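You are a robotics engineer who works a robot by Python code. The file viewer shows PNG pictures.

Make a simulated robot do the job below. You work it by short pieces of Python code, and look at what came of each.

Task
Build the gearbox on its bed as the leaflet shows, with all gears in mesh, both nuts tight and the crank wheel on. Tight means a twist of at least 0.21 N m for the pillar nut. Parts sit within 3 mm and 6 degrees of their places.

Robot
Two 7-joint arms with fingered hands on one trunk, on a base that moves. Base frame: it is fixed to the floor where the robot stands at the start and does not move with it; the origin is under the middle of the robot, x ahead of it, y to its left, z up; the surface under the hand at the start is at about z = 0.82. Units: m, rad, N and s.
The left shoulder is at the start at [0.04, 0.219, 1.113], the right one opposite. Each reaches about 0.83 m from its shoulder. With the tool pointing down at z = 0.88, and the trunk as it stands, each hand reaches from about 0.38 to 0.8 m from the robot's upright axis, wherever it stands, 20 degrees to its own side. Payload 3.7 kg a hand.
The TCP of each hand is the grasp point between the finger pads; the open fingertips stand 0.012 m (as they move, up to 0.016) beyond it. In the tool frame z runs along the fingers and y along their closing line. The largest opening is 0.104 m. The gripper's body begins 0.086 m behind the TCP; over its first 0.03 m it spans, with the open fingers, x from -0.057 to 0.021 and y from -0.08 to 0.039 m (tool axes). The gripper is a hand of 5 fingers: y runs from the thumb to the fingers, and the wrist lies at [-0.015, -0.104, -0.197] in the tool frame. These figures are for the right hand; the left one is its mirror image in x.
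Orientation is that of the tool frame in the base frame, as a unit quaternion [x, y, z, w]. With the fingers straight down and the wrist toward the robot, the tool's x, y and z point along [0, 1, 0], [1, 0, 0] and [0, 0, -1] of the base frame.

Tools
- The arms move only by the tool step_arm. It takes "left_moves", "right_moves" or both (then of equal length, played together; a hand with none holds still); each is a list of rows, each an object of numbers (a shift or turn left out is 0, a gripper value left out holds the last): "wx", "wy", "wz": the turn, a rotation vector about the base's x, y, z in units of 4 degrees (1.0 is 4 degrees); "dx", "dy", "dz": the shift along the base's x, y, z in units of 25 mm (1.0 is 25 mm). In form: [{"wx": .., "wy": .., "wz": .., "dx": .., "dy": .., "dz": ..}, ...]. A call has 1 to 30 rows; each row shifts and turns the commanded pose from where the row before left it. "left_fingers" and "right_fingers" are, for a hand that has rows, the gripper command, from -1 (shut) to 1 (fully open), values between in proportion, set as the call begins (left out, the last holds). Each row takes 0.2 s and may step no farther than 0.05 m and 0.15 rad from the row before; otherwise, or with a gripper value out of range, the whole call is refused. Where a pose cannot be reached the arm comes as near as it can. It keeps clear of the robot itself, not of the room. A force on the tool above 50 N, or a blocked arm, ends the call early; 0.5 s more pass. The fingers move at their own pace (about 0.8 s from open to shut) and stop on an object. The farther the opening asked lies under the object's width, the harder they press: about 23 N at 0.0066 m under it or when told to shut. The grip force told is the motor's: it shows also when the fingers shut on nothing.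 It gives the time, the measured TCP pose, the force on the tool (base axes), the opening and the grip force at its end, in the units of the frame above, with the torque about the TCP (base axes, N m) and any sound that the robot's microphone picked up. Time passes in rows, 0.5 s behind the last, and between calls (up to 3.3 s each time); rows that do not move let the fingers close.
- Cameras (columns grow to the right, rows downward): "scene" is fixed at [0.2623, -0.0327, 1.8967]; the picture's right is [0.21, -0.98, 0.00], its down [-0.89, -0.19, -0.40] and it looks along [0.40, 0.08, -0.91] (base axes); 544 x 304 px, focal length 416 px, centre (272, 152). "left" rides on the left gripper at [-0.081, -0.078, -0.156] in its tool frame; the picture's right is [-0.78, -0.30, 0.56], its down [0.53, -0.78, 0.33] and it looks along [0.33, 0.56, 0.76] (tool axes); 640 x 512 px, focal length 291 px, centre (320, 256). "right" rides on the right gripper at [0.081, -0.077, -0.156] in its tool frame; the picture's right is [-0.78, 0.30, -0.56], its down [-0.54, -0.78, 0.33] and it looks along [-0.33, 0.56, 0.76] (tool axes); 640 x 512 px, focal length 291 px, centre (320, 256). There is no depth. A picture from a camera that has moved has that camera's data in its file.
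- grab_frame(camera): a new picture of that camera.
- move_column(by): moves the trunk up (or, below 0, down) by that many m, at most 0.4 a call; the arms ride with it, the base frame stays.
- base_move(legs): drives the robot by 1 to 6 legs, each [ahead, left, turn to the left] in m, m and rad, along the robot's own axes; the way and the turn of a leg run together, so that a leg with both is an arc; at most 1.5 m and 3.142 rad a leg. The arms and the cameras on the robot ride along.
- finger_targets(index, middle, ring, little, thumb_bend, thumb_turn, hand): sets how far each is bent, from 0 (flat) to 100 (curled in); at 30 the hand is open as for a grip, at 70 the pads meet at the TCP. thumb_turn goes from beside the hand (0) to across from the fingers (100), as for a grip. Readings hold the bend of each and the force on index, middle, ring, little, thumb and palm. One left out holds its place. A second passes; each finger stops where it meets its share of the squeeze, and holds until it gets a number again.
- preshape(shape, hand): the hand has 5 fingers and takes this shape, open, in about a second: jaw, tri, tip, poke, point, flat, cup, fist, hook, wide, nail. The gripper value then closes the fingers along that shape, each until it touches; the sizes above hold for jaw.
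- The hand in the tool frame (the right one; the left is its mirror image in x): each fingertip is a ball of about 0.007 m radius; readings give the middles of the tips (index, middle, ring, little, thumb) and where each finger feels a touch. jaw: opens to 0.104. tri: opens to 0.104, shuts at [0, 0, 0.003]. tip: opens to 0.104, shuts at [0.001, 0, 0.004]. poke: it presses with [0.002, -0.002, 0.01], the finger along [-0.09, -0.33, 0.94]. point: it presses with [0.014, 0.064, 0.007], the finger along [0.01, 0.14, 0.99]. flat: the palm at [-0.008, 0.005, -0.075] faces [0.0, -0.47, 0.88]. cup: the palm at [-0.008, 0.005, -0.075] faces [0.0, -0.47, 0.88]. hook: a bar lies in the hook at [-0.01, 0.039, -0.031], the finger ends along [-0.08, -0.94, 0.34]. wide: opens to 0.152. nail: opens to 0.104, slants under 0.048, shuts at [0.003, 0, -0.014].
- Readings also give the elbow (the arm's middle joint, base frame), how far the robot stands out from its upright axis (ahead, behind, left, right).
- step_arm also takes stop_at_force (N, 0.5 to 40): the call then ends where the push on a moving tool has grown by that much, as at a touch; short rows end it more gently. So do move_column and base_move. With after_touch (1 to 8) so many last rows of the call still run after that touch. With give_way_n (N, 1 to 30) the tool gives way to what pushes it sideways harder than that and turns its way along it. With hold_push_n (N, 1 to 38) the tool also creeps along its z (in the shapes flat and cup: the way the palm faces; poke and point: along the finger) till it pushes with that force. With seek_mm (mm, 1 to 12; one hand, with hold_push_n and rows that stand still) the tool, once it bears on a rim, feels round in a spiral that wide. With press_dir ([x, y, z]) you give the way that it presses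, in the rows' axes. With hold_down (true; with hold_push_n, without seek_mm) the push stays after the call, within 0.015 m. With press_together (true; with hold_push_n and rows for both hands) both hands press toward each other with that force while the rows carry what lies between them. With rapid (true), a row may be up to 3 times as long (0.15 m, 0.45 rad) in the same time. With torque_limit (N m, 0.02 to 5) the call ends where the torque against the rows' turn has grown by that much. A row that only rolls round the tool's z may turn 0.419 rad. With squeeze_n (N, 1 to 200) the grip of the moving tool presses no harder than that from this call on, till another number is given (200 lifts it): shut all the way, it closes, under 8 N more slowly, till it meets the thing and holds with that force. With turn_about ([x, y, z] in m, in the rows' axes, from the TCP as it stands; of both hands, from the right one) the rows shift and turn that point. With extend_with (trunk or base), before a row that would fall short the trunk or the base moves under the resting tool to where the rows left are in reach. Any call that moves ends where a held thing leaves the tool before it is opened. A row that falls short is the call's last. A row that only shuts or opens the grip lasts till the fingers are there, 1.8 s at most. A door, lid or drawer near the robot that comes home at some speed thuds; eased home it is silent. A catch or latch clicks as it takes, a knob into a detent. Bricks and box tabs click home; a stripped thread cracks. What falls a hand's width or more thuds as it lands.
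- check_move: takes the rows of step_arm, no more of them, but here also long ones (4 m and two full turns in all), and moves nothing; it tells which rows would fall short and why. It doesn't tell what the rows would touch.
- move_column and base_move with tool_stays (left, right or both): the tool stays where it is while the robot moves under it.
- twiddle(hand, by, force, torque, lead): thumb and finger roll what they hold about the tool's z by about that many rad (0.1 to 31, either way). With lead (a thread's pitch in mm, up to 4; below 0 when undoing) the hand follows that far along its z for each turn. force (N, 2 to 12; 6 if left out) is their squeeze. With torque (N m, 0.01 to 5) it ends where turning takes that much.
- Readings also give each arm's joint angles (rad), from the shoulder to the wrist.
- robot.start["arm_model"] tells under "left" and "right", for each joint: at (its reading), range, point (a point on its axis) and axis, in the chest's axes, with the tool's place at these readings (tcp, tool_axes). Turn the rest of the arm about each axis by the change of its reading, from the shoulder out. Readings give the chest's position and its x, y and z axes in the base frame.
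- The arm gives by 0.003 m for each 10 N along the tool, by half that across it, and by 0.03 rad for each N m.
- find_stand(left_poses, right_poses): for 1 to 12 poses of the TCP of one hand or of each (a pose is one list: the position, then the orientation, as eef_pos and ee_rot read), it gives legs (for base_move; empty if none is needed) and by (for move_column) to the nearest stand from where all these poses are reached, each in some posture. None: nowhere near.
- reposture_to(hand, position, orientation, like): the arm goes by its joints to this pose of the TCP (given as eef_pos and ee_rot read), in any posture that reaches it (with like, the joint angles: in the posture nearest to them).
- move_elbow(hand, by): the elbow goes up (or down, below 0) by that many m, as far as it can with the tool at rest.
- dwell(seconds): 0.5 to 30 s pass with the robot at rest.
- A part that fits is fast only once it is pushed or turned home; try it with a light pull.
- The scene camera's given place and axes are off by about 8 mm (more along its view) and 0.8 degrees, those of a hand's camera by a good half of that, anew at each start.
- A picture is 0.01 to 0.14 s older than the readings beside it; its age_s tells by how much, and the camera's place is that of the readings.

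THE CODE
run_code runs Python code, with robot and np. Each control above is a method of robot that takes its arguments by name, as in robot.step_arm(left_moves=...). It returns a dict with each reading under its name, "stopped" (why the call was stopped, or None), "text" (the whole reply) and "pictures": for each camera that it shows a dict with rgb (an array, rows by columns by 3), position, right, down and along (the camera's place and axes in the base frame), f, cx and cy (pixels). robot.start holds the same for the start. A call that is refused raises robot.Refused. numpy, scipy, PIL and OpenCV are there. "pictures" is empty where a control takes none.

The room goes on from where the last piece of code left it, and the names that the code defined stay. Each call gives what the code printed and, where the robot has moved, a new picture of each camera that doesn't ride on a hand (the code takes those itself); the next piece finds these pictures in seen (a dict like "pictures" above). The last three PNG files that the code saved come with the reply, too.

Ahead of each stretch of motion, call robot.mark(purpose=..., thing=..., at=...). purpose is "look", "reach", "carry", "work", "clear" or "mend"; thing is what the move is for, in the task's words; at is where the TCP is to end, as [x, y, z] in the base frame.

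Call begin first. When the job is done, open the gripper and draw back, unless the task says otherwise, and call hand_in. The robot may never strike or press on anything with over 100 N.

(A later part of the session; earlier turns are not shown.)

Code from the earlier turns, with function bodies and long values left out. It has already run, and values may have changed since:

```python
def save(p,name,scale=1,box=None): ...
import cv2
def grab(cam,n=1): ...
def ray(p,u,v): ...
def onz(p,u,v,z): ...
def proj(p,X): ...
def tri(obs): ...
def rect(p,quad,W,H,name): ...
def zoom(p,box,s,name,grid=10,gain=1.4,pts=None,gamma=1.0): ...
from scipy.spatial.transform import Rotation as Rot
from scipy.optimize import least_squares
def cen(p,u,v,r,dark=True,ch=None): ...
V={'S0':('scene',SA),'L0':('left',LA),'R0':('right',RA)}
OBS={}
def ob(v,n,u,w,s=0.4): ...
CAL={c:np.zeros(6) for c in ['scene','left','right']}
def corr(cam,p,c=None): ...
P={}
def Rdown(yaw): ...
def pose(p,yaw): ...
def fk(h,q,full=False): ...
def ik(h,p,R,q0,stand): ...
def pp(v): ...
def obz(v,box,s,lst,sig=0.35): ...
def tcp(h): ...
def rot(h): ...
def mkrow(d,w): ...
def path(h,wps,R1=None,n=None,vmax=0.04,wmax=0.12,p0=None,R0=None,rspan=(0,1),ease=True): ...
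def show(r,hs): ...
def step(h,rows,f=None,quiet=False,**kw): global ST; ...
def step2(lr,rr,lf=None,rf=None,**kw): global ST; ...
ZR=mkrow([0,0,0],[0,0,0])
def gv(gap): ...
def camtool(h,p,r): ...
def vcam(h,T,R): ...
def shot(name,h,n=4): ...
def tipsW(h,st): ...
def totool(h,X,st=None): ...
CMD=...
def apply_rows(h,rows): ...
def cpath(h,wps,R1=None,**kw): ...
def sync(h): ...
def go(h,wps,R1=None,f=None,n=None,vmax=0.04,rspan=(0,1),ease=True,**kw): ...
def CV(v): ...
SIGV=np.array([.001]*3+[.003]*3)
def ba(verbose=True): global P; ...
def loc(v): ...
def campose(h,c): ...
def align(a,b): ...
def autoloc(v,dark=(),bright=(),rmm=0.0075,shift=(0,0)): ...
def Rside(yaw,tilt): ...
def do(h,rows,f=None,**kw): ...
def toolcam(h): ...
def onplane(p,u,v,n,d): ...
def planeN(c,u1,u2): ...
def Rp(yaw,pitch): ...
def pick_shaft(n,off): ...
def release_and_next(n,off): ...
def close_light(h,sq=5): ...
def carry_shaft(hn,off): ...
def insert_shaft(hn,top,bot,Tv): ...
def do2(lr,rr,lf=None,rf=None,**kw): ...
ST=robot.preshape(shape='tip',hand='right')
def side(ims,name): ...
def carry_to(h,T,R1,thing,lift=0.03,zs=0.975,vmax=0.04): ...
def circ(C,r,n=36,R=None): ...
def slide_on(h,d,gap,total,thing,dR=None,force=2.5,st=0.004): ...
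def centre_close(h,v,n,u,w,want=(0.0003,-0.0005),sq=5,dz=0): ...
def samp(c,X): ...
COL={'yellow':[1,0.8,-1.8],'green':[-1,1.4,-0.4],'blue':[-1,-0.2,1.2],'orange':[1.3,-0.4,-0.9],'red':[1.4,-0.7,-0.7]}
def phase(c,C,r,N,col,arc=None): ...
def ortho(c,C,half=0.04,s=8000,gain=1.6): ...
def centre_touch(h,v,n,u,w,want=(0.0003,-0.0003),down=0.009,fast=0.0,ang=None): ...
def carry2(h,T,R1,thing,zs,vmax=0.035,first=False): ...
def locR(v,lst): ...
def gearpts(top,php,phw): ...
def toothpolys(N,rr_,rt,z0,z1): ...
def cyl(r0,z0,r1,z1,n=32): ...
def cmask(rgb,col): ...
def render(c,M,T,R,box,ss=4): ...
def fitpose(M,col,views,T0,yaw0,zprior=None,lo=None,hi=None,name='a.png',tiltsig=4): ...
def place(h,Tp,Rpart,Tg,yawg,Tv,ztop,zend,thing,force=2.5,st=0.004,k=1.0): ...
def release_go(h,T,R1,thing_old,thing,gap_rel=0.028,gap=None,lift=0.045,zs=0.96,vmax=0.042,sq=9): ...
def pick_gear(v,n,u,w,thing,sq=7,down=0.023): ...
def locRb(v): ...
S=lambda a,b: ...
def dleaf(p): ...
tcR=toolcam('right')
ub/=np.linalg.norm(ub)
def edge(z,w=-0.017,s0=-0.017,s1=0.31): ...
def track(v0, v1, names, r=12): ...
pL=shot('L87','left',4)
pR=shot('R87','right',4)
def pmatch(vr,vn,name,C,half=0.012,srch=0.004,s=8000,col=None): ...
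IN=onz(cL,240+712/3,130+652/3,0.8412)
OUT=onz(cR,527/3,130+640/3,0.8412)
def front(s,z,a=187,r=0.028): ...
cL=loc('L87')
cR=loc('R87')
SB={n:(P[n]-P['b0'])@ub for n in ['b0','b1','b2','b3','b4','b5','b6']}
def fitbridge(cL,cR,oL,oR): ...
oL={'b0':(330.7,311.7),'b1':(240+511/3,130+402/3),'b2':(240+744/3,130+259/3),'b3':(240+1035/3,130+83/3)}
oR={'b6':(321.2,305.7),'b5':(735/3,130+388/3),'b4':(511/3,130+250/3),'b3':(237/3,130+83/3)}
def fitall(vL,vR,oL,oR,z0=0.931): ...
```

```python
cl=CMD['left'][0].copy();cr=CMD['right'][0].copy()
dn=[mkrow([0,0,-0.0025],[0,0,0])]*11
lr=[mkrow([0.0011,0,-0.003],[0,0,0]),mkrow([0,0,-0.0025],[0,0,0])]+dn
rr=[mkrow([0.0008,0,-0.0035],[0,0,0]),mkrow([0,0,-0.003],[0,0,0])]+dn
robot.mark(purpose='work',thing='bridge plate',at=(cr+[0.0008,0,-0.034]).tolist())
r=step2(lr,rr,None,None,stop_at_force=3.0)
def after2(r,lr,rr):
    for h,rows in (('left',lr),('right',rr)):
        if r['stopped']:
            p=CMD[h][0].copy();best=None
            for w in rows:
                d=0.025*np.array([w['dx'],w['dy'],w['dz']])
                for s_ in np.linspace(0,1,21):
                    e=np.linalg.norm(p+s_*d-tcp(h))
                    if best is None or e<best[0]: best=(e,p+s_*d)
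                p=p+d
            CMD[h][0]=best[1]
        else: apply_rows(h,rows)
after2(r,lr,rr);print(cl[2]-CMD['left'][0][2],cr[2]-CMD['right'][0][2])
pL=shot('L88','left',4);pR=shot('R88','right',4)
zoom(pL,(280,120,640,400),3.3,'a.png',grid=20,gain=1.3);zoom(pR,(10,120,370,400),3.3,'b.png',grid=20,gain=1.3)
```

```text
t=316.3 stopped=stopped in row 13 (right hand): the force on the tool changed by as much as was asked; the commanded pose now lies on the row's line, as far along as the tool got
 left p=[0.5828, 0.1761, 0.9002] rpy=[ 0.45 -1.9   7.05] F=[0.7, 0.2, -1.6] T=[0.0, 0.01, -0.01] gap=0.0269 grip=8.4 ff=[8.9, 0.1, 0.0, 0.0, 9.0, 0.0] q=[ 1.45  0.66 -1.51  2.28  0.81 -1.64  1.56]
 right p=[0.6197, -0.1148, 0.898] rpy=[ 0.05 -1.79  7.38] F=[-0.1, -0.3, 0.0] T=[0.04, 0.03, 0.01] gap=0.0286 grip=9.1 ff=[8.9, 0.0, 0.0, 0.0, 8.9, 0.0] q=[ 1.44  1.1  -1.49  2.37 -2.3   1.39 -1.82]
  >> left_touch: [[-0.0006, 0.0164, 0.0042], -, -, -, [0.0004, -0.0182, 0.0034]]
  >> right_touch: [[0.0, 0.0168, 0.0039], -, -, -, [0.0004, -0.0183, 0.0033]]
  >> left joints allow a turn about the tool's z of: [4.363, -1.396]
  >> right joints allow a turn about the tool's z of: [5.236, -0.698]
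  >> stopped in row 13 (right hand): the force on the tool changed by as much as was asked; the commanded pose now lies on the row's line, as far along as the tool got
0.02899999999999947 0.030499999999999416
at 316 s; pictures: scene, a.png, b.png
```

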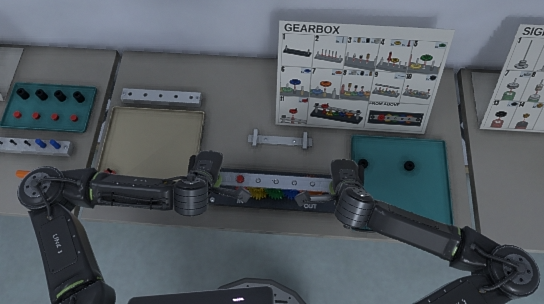

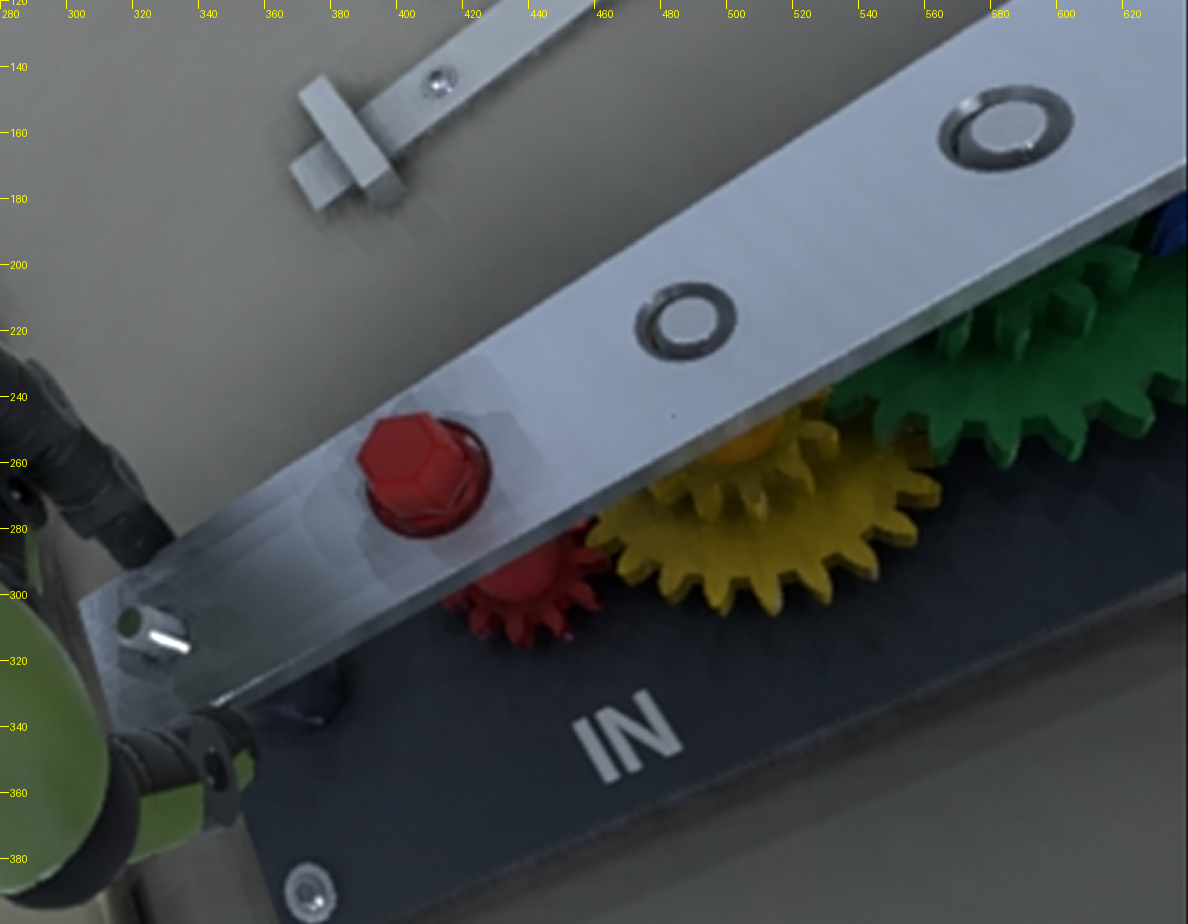

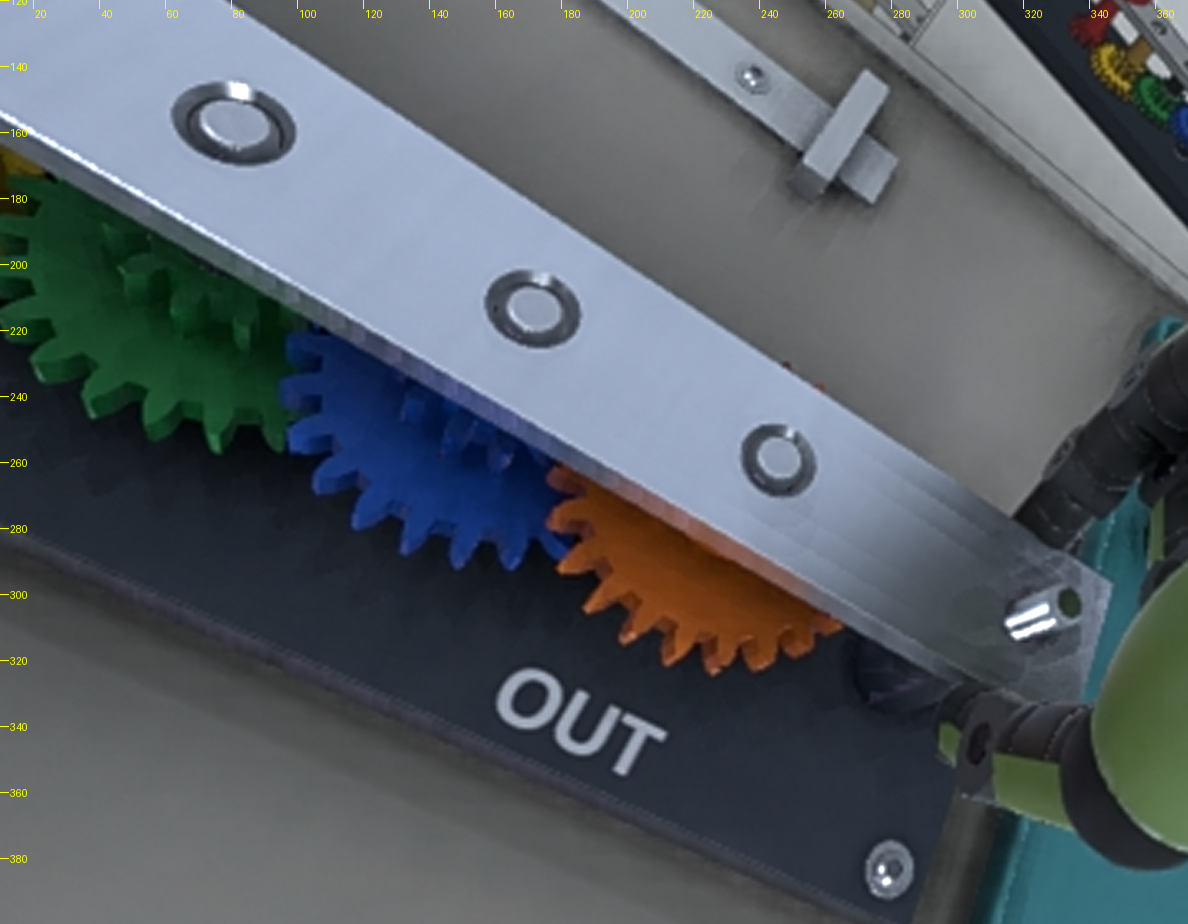

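```python
lr=[mkrow([0,0,-0.002],[0,0,0])];rr=[mkrow([0,0,-0.0005],[0,0,0])]
do2(lr,rr)
cA=CV('R79');cB=CV('L69');cC=CV('R75')
def nutpts(c,C,r,hh): return np.r_[proj(c,circ(C,r,24)),proj(c,circ(C-[0,0,hh],r,24))]
u=proj(cA,P['nutA']);v=proj(cB,P['nutB']);w=proj(cC,P['nutA'])
side([zoom(V['R79'][1],(u[0]-35,u[1]-30,u[0]+30,u[1]+35),7,None,gain=4,gamma=0.8,pts=nutpts(cA,P['nutA'],0.015,0.014)),zoom(V['R75'][1],(w[0]-35,w[1]-30,w[0]+30,w[1]+35),7,None,gain=4,gamma=0.8,pts=nutpts(cC,P['nutA'],0.015,0.014)),zoom(V['L69'][1],(v[0]-25,v[1]-25,v[0]+25,v[1]+30),8,None,gain=4,gamma=0.8,pts=nutpts(cB,P['nutB'],0.015,0.014))],'a.png')
```

```text
t=317.3 stopped=None
 left p=[0.583, 0.1765, 0.8992] rpy=[ 0.37 -1.97  7.05] F=[0.5, 0.1, 1.8] T=[0.0, 0.0, -0.02] gap=0.0269 grip=9.5 ff=[9.3, 0.1, 0.0, 0.0, 8.8, 0.0] q=[ 1.45  0.66 -1.51  2.27  0.81 -1.64  1.56]
 right p=[0.6196, -0.1148, 0.8975] rpy=[-0.04 -1.87  7.38] F=[-0.4, -0.3, 2.2] T=[-0.01, -0.01, 0.01] gap=0.0286 grip=9.0 ff=[9.3, 0.0, 0.0, 0.0, 8.8, 0.1] q=[ 1.44  1.1  -1.49  2.37 -2.3   1.39 -1.82]
  >> left_touch: [[-0.0002, 0.017, 0.0037], -, -, -, [0.0003, -0.0168, 0.0034]]
  >> right_touch: [[-0.0008, 0.0157, 0.0039], -, -, -, [0.0001, -0.0176, 0.0035]]
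  >> left joints allow a turn about the tool's z of: [4.363, -1.396]
  >> right joints allow a turn about the tool's z of: [5.236, -0.698]
  err [-1.3 -1.4  1. ] [-0.4 -0.2  0. ]
at 317 s; pictures: scene, a.png
```

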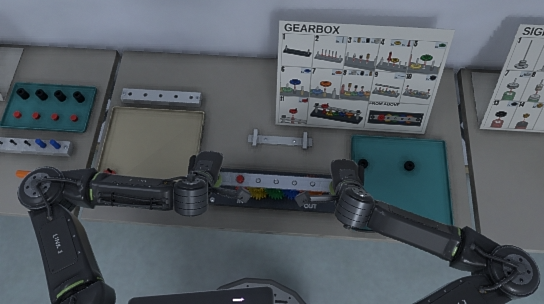

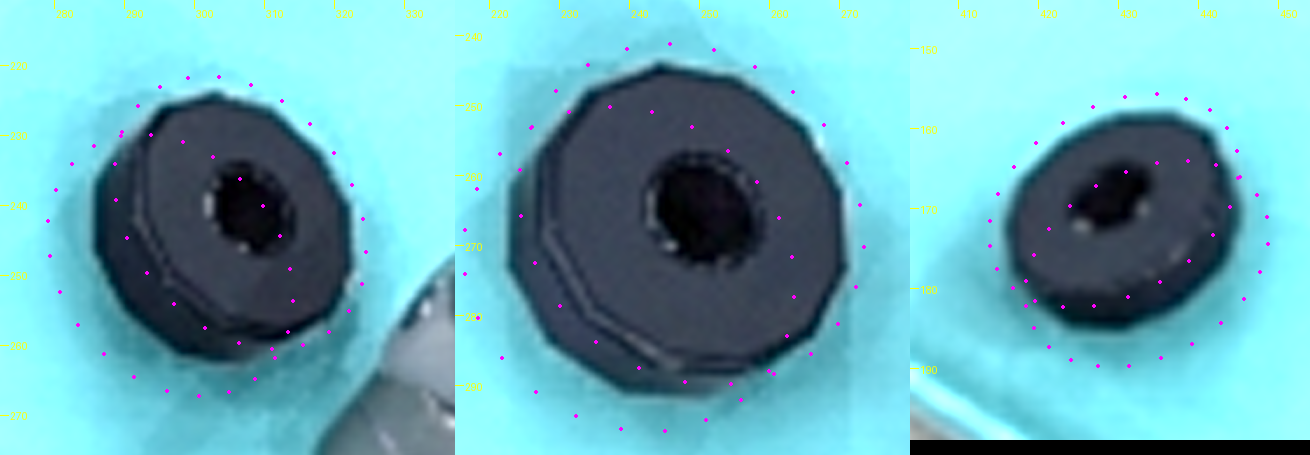

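```python
for Wp,Rw in [(np.array([0.60,0.37,0.965]),Rot.from_euler('x',-17,degrees=True)*Rdown(-35)),(np.array([0.60,0.38,0.96]),Rot.from_euler('x',-22,degrees=True)*Rdown(-30)),(np.array([0.60,0.38,0.96]),Rot.from_euler('x',-25,degrees=True)*Rdown(-22))]:
    c=vcam('left',Wp,Rw);cr_=vcam('right',P['p1']+[0,0,0.015],Rp(5,-1))
    print(c['position'].round(3),[proj(c,P[n]).round(0) for n in ('p1','p2','s1','bs2','bs1')],cr_['position'].round(3),np.linalg.norm(c['position']-cr_['position']).round(3))
def polyfit(c,C,N=12):
    # silhouette fit of a 12-sided head: centre, radius, phase, height
    u=proj(c,C);box=(int(u[0]-34),int(u[1]-34),int(u[0]+34),int(u[1]+34));im=c['rgb'][box[1]:box[3],box[0]:box[2]]
    g=im[...,1]-im[...,0];m=1-np.clip((g-np.percentile(g,10))/(np.percentile(g,55)-np.percentile(g,10))/0.8,0,1)
    def mod(x):
        t=np.radians(x[3]+np.arange(N)*360/N);q=np.c_[np.cos(t),np.sin(t),0*t]*x[2]*1e-3
        return [np.r_[q,q-[0,0,x[4]*1e-3]]]
    def f(x): return (render(c,mod(x),C+[x[0]*1e-3,x[1]*1e-3,0],Rot.identity(),box)-m).ravel()
    best=None
    for ph in (0,10,20):
        x=np.array([0,0,13.5,ph,9.])
        for it in range(10):
            J=np.stack([(f(x+h)-f(x-h))/(2*h.sum()) for h in np.diag([.3,.3,.3,2,.5])],1);x=x+np.linalg.solve(J.T@J+0.02*np.eye(5),-J.T@f(x))
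        e=(f(x)**2).sum()
        if best is None or e<best[0]: best=(e,x)
    return best[0].round(1),best[1].round(1)
print(polyfit(cA,P['nutA']),polyfit(cC,P['nutA']),polyfit(cB,P['nutB']),polyfit(CV('L64'),P['nutB']))
```

```text
[0.496 0.394 1.118] [array([499., 175.]), array([574.,  10.]), array([517., 144.]), array([538., 247.]), array([452., 231.])] [0.492 0.25  1.079] 0.15
[0.498 0.409 1.113] [array([518., 187.]), array([608.,  38.]), array([538., 160.]), array([548., 264.]), array([462., 239.])] [0.492 0.25  1.079] 0.163
[0.503 0.405 1.117] [array([540., 209.]), array([664.,  62.]), array([566., 183.]), array([557., 291.]), array([473., 253.])] [0.492 0.25  1.079] 0.16
(np.float64(255.3), array([-1. , -0.3, 13.8,  5. ,  7.3])) (np.float64(9.6), array([-0.5, -0.2, 13.6,  5.4,  7.4])) (np.float64(151.2), array([-1.2,  0.8, 13.8, 18.9,  6.8])) (np.float64(83.7), array([-1.3,  1.4, 14. , 16.5,  6.4]))
at 317 s; pictures: none, as the robot has not moved
```

```python
cl=CMD['left'][0].copy();cr=CMD['right'][0].copy()
WL2=np.array([0.60,0.38,0.96]);RWL2=Rot.from_euler('x',-22,degrees=True)*Rdown(-30)
robot.mark(purpose='clear',thing='bridge plate',at=(cr+[0,0,0.033]).tolist())
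do2([ZR],[ZR],gv(0.038),gv(0.038),squeeze_n=9)
G=P['nutB']+[0.0,0.0022,0.0];n=12;RN=Rp(3,-1.5)
up=[mkrow([0,0,0.013],[0,0,0]),mkrow([0,0,0.02],[0,0,0])]
rr=up+path('right',[cr+[0.03,-0.025,0.045],G+[-0.025,0.012,0.075],G+[0,0,0.03],G+[0,0,0.015],G],RN,p0=cr+[0,0,0.033],R0=CMD['right'][1],n=n-2,rspan=(0.1,0.7))
lr=up+path('left',[cl+[0.003,0.04,0.055],np.array([0.595,0.31,0.965]),WL2],RWL2,p0=cl+[0,0,0.033],R0=CMD['left'][1],n=n-2,rspan=(0.05,1))
for r_ in (lr,rr): print(max(np.hypot(np.hypot(r['dx'],r['dy']),r['dz']) for r in r_)*0.025,max(np.hypot(np.hypot(r['wx'],r['wy']),r['wz']) for r in r_)*4)
robot.mark(purpose='reach',thing='nut',at=G.tolist())
do2(lr,rr)
pL=shot('L89','left',4);pR=shot('R89','right',4)
zoom(pL,(420,10,640,290),3.5,'a.png',grid=20,gain=1.3);zoom(pR,(270,255,370,365),8,'b.png',gain=3,gamma=0.8)
```

```text
t=318.6 stopped=None
 left p=[0.5837, 0.1771, 0.8976] rpy=[ 0.54 -1.82  6.89] F=[0.0, 0.1, 0.5] T=[0.02, -0.01, -0.03] gap=0.0368 grip=0.1 ff=[0.1, 0.1, 0.0, 0.1, 0.0, 0.1] q=[ 1.45  0.66 -1.51  2.27  0.81 -1.64  1.56]
 right p=[0.6191, -0.1153, 0.8968] rpy=[ 0.05 -1.79  7.38] F=[-0.1, 1.0, 0.3] T=[0.0, 0.01, -0.01] gap=0.0372 grip=0.1 ff=[0.0, 0.0, 0.0, 0.0, 0.1, 0.0] q=[ 1.44  1.1  -1.5   2.37 -2.3   1.39 -1.82]
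  >> left_mean force: [0.22, -0.37, 0.45]
  >> right_mean force: [-0.01, 0.03, 1.02]
  >> left joints allow a turn about the tool's z of: [4.363, -1.396]
  >> right joints allow a turn about the tool's z of: [5.236, -0.698]
  err [-0.6 -0.8 -0.6] [-0.9 -0.7 -0.7]
0.02787396687920593 5.938253539801458
0.025466752690051938 0.9425511892776468
t=322.1 stopped=None
 left p=[0.5989, 0.3785, 0.9587] rpy=[-18.93 -11.38 -28.07] F=[-0.7, -0.2, 0.7] T=[-0.03, -0.02, -0.02] gap=0.0367 grip=0.1 ff=[0.1, 0.0, 0.0, 0.0, 0.0, 0.0] q=[ 1.25  1.38 -1.18  1.79  2.08 -0.92 -0.31]
 right p=[0.7164, -0.1839, 0.8403] rpy=[ 0.29 -1.3   3.08] F=[0.2, 0.0, 0.6] T=[0.0, 0.0, 0.01] gap=0.0372 grip=0.0 ff=[0.0, 0.0, 0.1, 0.1, 0.1, 0.1] q=[ 1.3   1.13 -1.5   1.97 -2.33  1.09 -2.04]
  >> left joints allow a turn about the tool's z of: [2.618, -3.491]
  >> right joints allow a turn about the tool's z of: [5.411, -0.524]
  err [-1.1 -1.5 -1.3] [-0.8 -0.7  0.4]
at 322 s; pictures: scene, a.png, b.png
```

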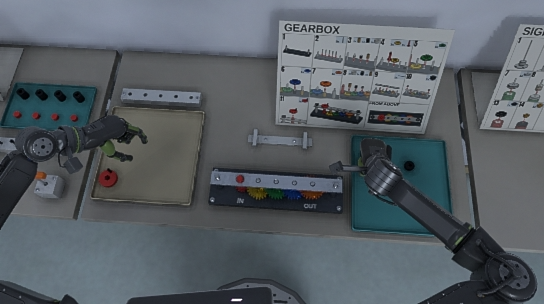

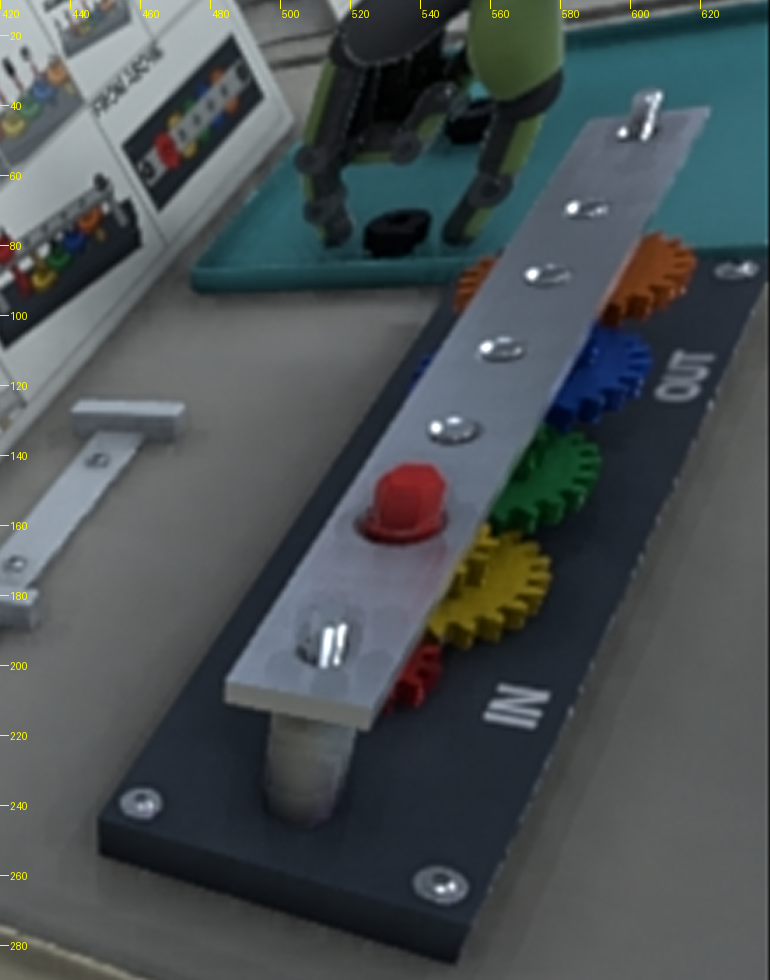

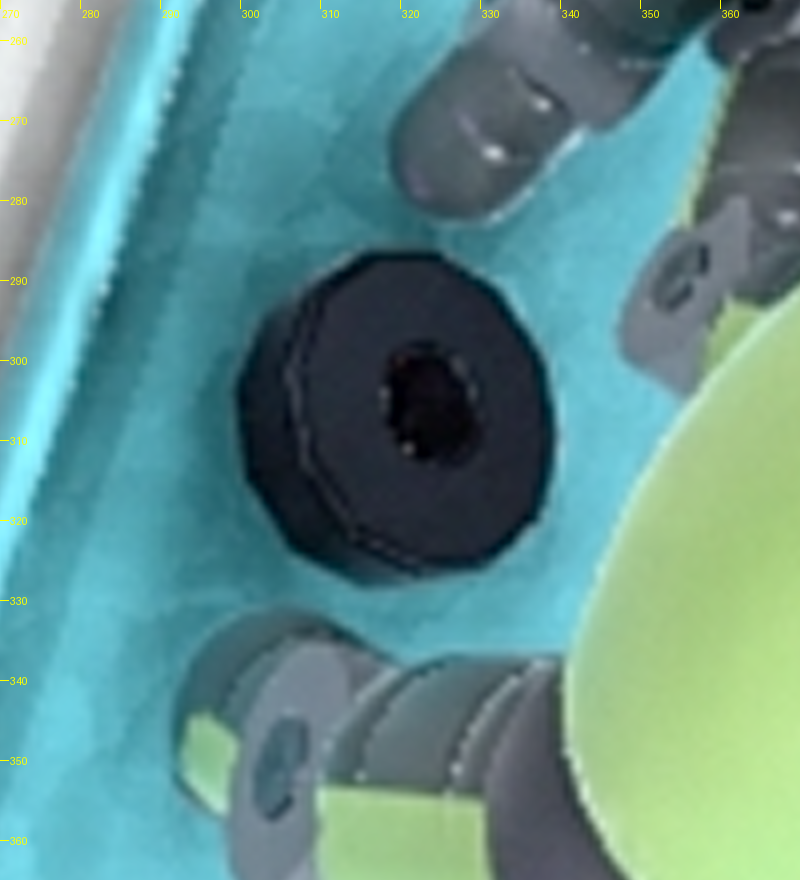

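```python
obz('L89',(420,10),3.5,[('bs1',141,803),('bs2',440,885),('bs4',736,269),('p2',649,97)],0.45)
for n,(a,b) in dict(s2=(455,428),s3=(502,347),s4=(547,273),s5=(587,207)).items(): obz('L89',(420,10),3.5,[(n,a,b)],0.5)
cL=loc('L89');cR=CV('R89')
Tv,Rv=campose('right',cR)
X=tri([(cL,420+398/3.5,10+219/3.5),(cR,323.5,305.3)]);print(X,Rv.inv().apply(X[0]-Tv).round(4),P['nutB'])
print([onz(tcR,323.5,305.3,z).round(4).tolist() for z in (-0.002,0,0.002)])
print(polyfit(cR,onz(cR,323.5,305.3,0.8399)))
tw=Tv+Rv.apply(np.array(ST['right_fingertips'])[[0,4]])
zoom(pL,(500,50,570,95),14,'a.png',gain=2.5,gamma=0.8,pts=np.r_[proj(cL,tw),nutpts(cL,X[0],0.0137,0.008)])
```

```text
L89 loc [ 1.2 -1.2 -0.3  1.9 -0.7  0.5] res {'bs1': 0.4, 'bs2': 0.4, 'bs4': 0.6, 'p2': 1.1, 's2': 0.5, 's3': 0.6, 's4': 0.5, 's5': 0.8}
(array([ 0.71635248, -0.18367493,  0.84184595]), [array([-0.2, -0.1]), array([-0.2,  0.4])]) [-0.0012 -0.0003 -0.0014] [ 0.71721579 -0.18539048  0.83992319]
[[-0.0009, -0.0003, -0.002], [-0.002, 0.0008, 0.0], [-0.0031, 0.0018, 0.002]]
(np.float64(226.8), array([-0.3,  0.3, 13.1, 19.3,  8.1]))
at 322 s; pictures: a.png
```

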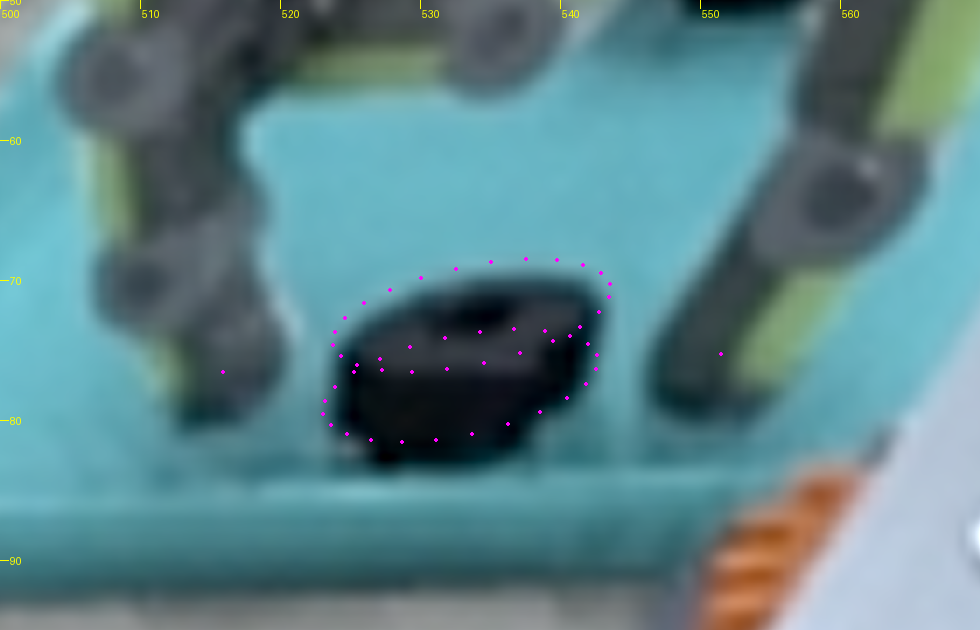

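```python
do('right',[mkrow([0.001,-0.0018,0],[0,0,0])]+[ZR]*5,-1,squeeze_n=6)
print(ST['right_fingertips'])
pR=shot('R90','right',3);zoom(pR,(270,255,370,365),8,'b.png',gain=3,gamma=0.8)
```

```text
t=323.7 stopped=None
 right p=[0.7172, -0.1851, 0.8395] rpy=[ 0.29 -1.3   3.08] F=[-0.5, -0.1, -0.3] T=[0.04, -0.01, -0.01] gap=0.0219 grip=6.2 ff=[5.9, 0.1, 0.1, 0.0, 6.1, 0.1] q=[ 1.3   1.13 -1.5   1.96 -2.33  1.08 -2.05]
  >> left_mean force: [0.07, 0.07, 0.03]
  >> right_mean force: [-0.12, -0.07, 0.28]
  >> right_touch: [[-0.0014, 0.0131, 0.0042], -, -, -, [-0.0007, -0.0151, 0.0031]]
  >> right joints allow a turn about the tool's z of: [5.411, -0.524]
  err [-1.  -0.1 -0.4]
[[0.0004, 0.0181, 0.004], [-0.0079, -0.0031, -0.0531], [-0.0251, -0.0073, -0.0615], [-0.0363, -0.0088, -0.0675], [-0.0007, -0.0205, 0.0029]]
at 324 s; pictures: scene, b.png
```

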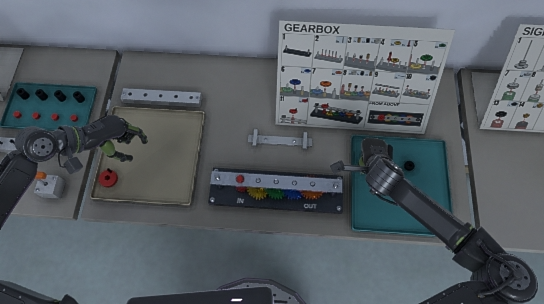

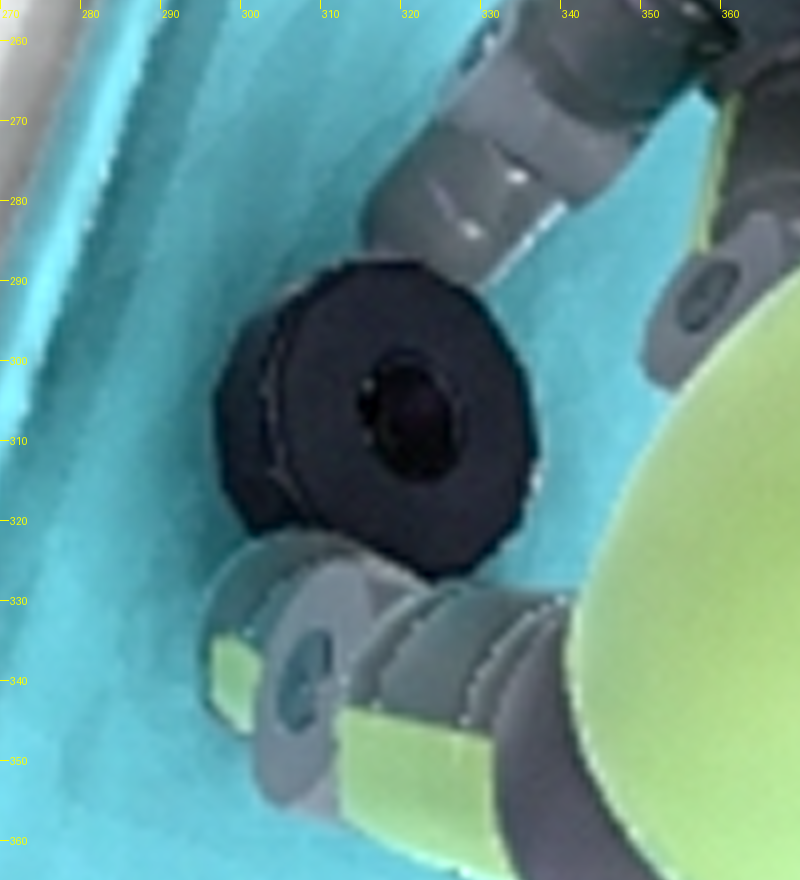

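```python
carry2('right',P['p2']+[0.0015,0.001,0.021],RN,'nut',0.958,vmax=0.028,first=True)
pL=shot('L91','left',6);pR=shot('R91','right',4)
cL=track('L89','L91',['bs1','bs2','bs4','s2','s3','s4','s5'],r=7);cR=autoloc('R91',bright=['bs4'],rmm=0.005)
zoom(pL,(570,0,640,60),14,'a.png',gain=2,gamma=0.8,pts=[proj(cL,P['p2'])]);zoom(pR,(40,130,380,420),3.5,'b.png',gain=1.6,grid=20,pts=[proj(cR,P[n]) for n in ('p2','s5','s4','s3','bs4')])
```

```text
t=327.1 stopped=None
 right p=[0.6189, -0.1164, 0.9331] rpy=[ 0.29 -1.3   3.08] F=[0.8, -1.0, -0.5] T=[0.01, 0.02, 0.01] gap=0.0219 grip=6.1 ff=[5.8, 0.0, 0.0, 0.0, 5.9, 0.1] q=[ 1.53  1.08 -1.45  2.37 -2.18  1.5  -1.77]
  >> right_touch: [[-0.001, 0.0131, 0.0035], -, -, -, [-0.0011, -0.0156, 0.003]]
  >> right joints allow a turn about the tool's z of: [5.236, -0.873]
  err [-0.9 -1.5  0.6]
[0.0004, 0.0181, 0.004] [-0.0007, -0.0205, 0.0029]
L91 loc [ 0.6 -0.8 -0.5  2.5 -1.3  1.7] res {'bs1': 0.5, 'bs2': 0.2, 'bs4': 0.7, 's2': 0.3, 's3': 0.6, 's4': 0.5, 's5': 0.1}
R91 loc [ 0.1 -0.2  0.1  0.6  0.3 -0. ] res {'bs4': 0.0}
at 327 s; pictures: scene, a.png, b.png
```

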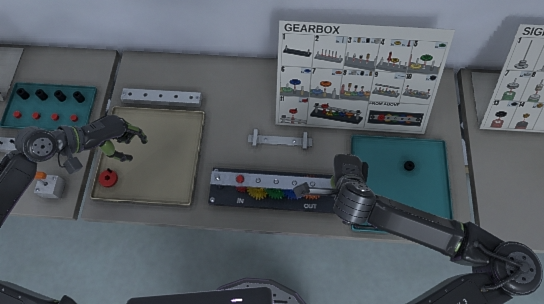

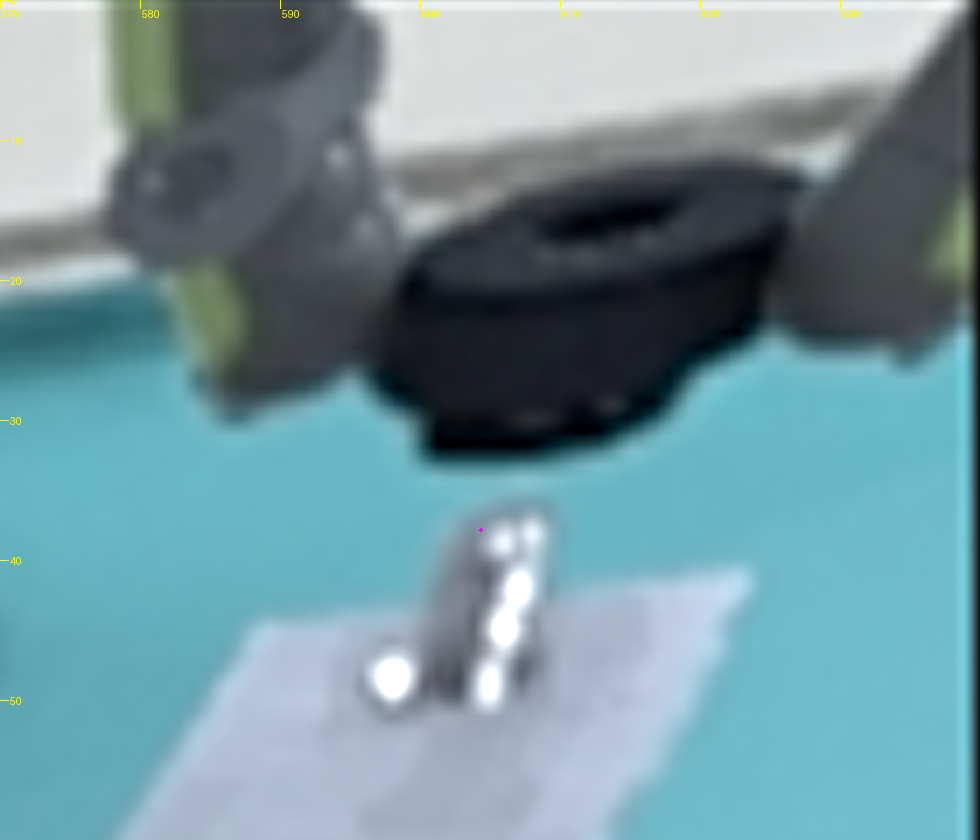

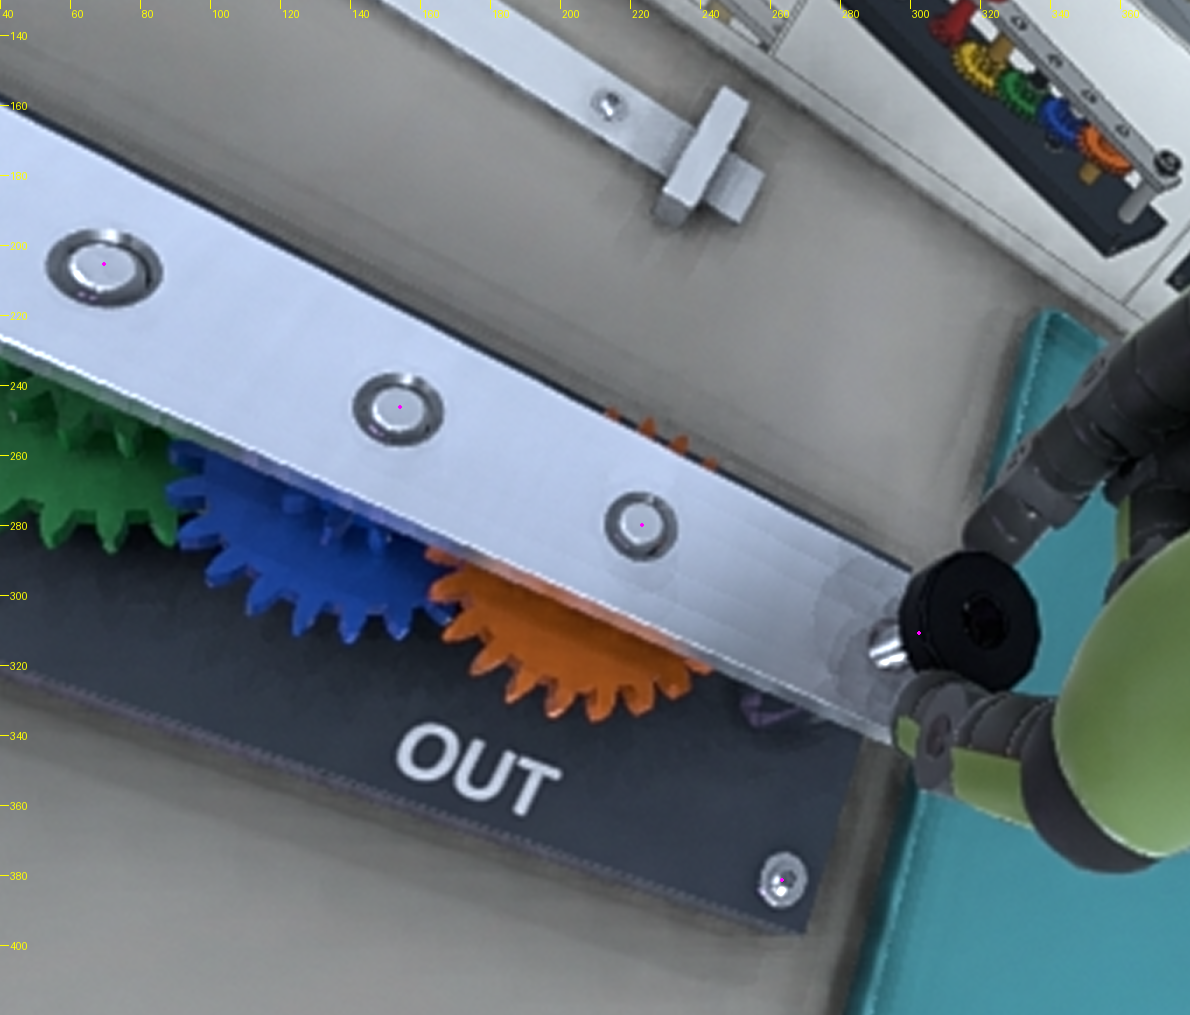

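```python
ob('L91','p2',605.7,37.9,0.15);cL=loc('L91')
obz('R91',(40,130),3.5,[('s3',104,267),('s4',399,408),('s5',641,525)],0.4);cR=loc('R91')
X=tri([(cL,613.3,16.0),(cR,321.2,307.2)]);print(X,P['p2'])
Tv,Rv=campose('right',cR);print(Tv.round(4),Rv.inv().apply(X[0]-Tv).round(4),(CMD['right'][0]-Tv).round(4))
def nutpts2(c,C): return np.r_[nutpts(c,C,0.0135,0.008),proj(c,circ(C-[0,0,0.015],0.009,20))]
def studpts(c,p): return np.r_[proj(c,circ(p,0.004,12)),proj(c,circ(p-[0,0,0.0115],0.004,12))]
zoom(pL,(585,5,635,55),16,'a.png',gain=2,gamma=0.8,pts=np.r_[nutpts2(cL,X[0]),studpts(cL,P['p2'])]);zoom(pR,(280,280,345,335),14,'b.png',gain=2.5,gamma=0.8,pts=np.r_[nutpts2(cR,X[0]),studpts(cR,P['p2'])])
```

```text
L91 loc [ 0.7 -0.8 -0.7  0.4 -1.4 -1.2] res {'bs1': 0.6, 'bs2': 0.2, 'bs4': 0.3, 's2': 0.6, 's3': 1.1, 's4': 1.1, 's5': 0.7, 'p2': 0.4}
R91 loc [ 0.4 -0.3 -0.2  0.4  0.1  1.4] res {'bs4': 0.0, 's3': 0.1, 's4': 0.0, 's5': 0.1}
(array([ 0.61731391, -0.1180249 ,  0.93301388]), [array([0.1, 0. ]), array([ 0.1, -0.2])]) [ 0.6183251  -0.11585727  0.91152353]
[ 0.6182 -0.117   0.9333] [-0.001  -0.001   0.0003] [ 0.0016  0.0021 -0.0008]
at 327 s; pictures: a.png, b.png
```

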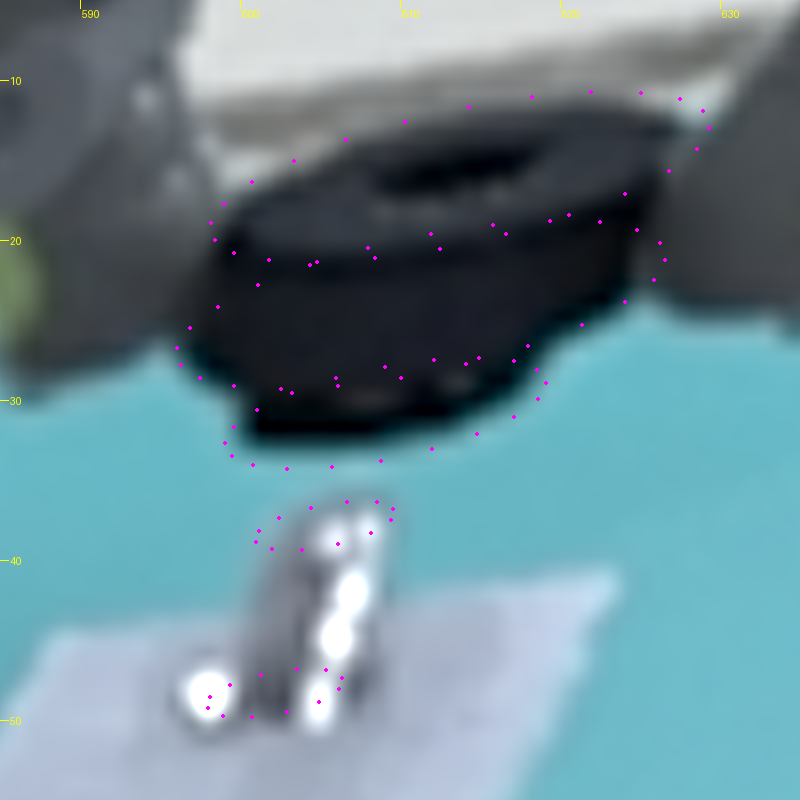

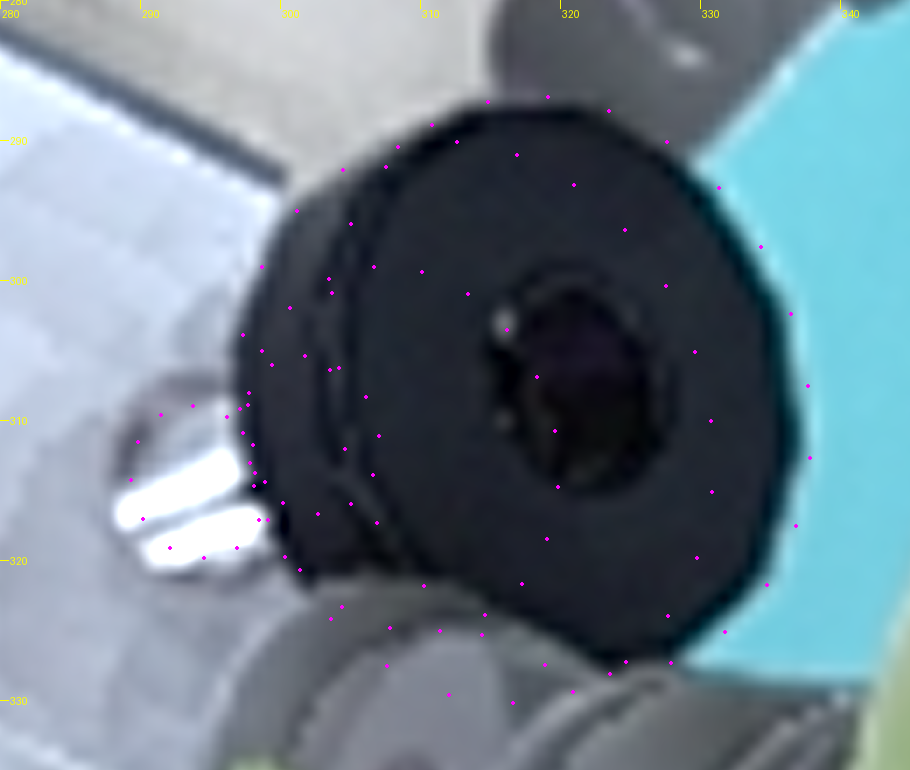

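```python
s=slide_on('right',[0.0006,0.0021],0.0075,0.0185,'nut',force=2.5,st=0.002)
pL=shot('L92','left',6);pR=shot('R92','right',4)
cL=track('L91','L92',['bs1','bs2','bs4','s2','s3','s4','s5'],r=7)
zoom(pL,(585,10,635,60),16,'a.png',gain=2,gamma=0.8);zoom(pR,(280,280,345,335),14,'b.png',gain=2.5,gamma=0.8)
```

```text
t=328.8 stopped=stopped in row 6 (right hand): the force on the tool changed by as much as was asked; the commanded pose now lies on the row's line, as far along as the tool got
 right p=[0.6196, -0.114, 0.9243] rpy=[ 0.29 -1.3   3.08] F=[-1.6, -0.3, -1.3] T=[0.0, 0.04, -0.01] gap=0.0219 grip=6.3 ff=[5.6, 0.0, 0.1, 0.0, 6.2, 0.1] q=[ 1.51  1.07 -1.47  2.36 -2.21  1.49 -1.76]
  >> right_touch: [[-0.0006, 0.0133, 0.004], -, -, -, [-0.0011, -0.0144, 0.0031]]
  >> right joints allow a turn about the tool's z of: [5.236, -0.873]
  >> stopped in row 6 (right hand): the force on the tool changed by as much as was asked; the commanded pose now lies on the row's line, as far along as the tool got
  err [-0.8 -1.2 -0. ]
went 0.0082 of 0.0185
L92 loc [ 0.6 -0.7 -0.2  2.5 -1.4  1.9] res {'bs1': 0.3, 'bs2': 0.2, 'bs4': 0.7, 's2': 0.4, 's3': 0.3, 's4': 0.4, 's5': 0.2}
at 329 s; pictures: scene, a.png, b.png
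```

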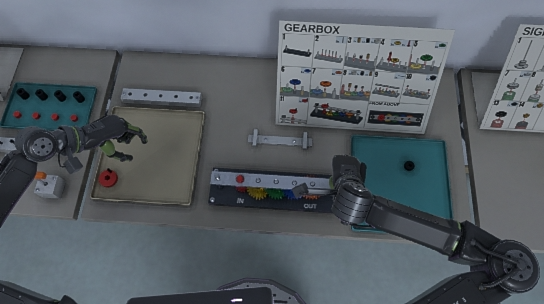

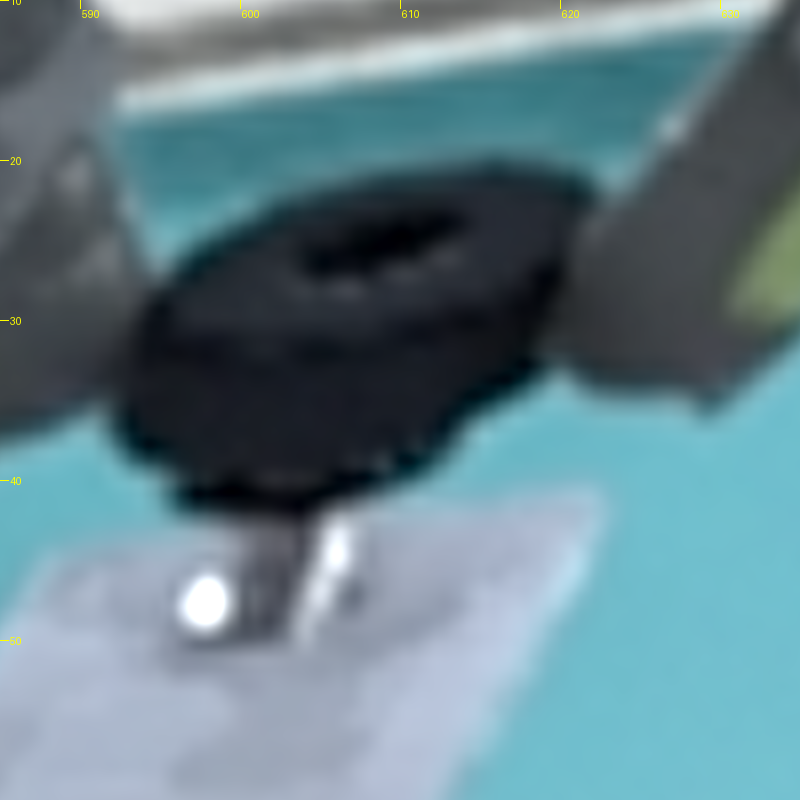

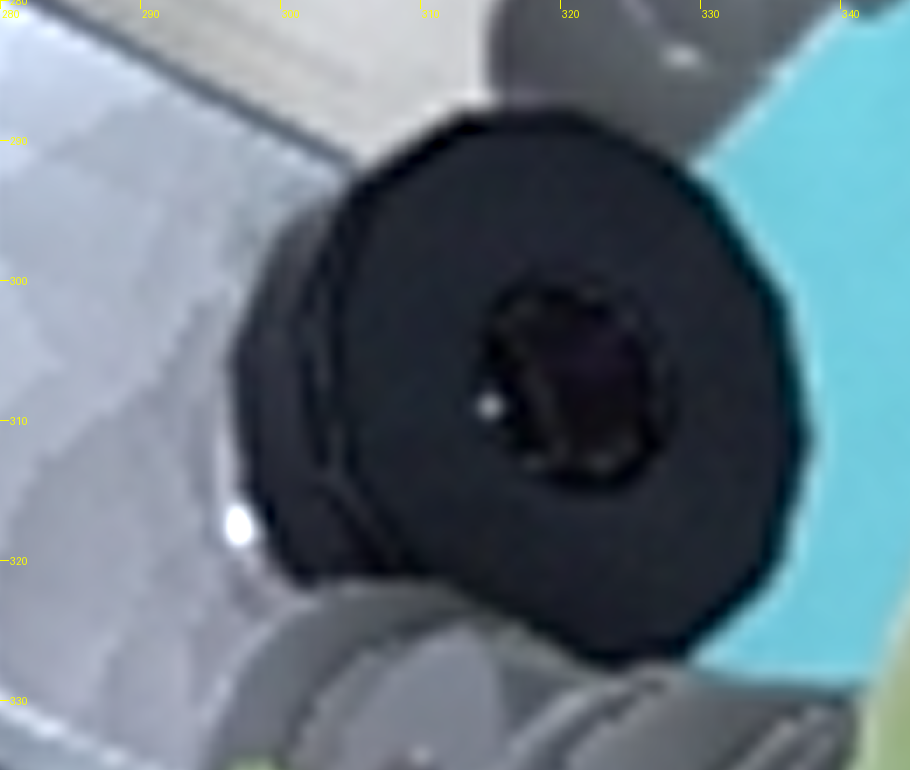

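```python
robot.mark(purpose='work',thing='nut',at=(CMD['right'][0]+[-0.0005,-0.0006,-0.001]).tolist())
do('right',[mkrow([-0.0005,-0.0006,0],[0,0,0])]+[ZR]*4,hold_push_n=2.5)
pL=shot('L93','left',6);pR=shot('R93','right',4)
cL=track('L92','L93',['bs1','bs2','bs4','s2','s3','s4','s5'],r=7)
cR=track('R91','R93',['bs4','s3','s4','s5'],r=12)
Tv,Rv=campose('right',cR);print(Tv.round(4),(CMD['right'][0]-Tv).round(4))
zoom(pL,(585,10,635,60),16,'a.png',gain=2,gamma=0.8);zoom(pR,(280,280,345,335),14,'b.png',gain=2.5,gamma=0.8)
```

```text
t=330.3 stopped=None
 right p=[0.6206, -0.116, 0.9189] rpy=[ 0.29 -1.3   3.08] F=[-0.4, -0.7, 0.5] T=[0.04, 0.01, 0.03] gap=0.0219 grip=5.9 ff=[5.4, 0.0, 0.0, 0.1, 6.2, 0.1] q=[ 1.5   1.07 -1.47  2.36 -2.23  1.48 -1.76]
  >> left_mean force: [-0.12, 0.0, -0.17]
  >> right_mean force: [-0.53, -0.2, -0.02]
  >> right_touch: [[-0.001, 0.0124, 0.0038], -, -, -, [-0.0005, -0.0149, 0.0029]]
  >> right joints allow a turn about the tool's z of: [5.236, -0.873]
  err [ 0.5 -2.7  0. ]
L93 loc [ 0.6 -0.7 -0.2  2.5 -1.4  1.9] res {'bs1': 0.3, 'bs2': 0.2, 'bs4': 0.7, 's2': 0.4, 's3': 0.3, 's4': 0.4, 's5': 0.2}
R93 loc [ 1.1  0.2 -0.5 -0.3  0.6  1.5] res {'bs4': 0.1, 's3': 0.3, 's4': 0.2, 's5': 0.3}
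[ 0.6195 -0.1152  0.9196] [ 0.0006  0.0019 -0.0007]
at 330 s; pictures: scene, a.png, b.png
```

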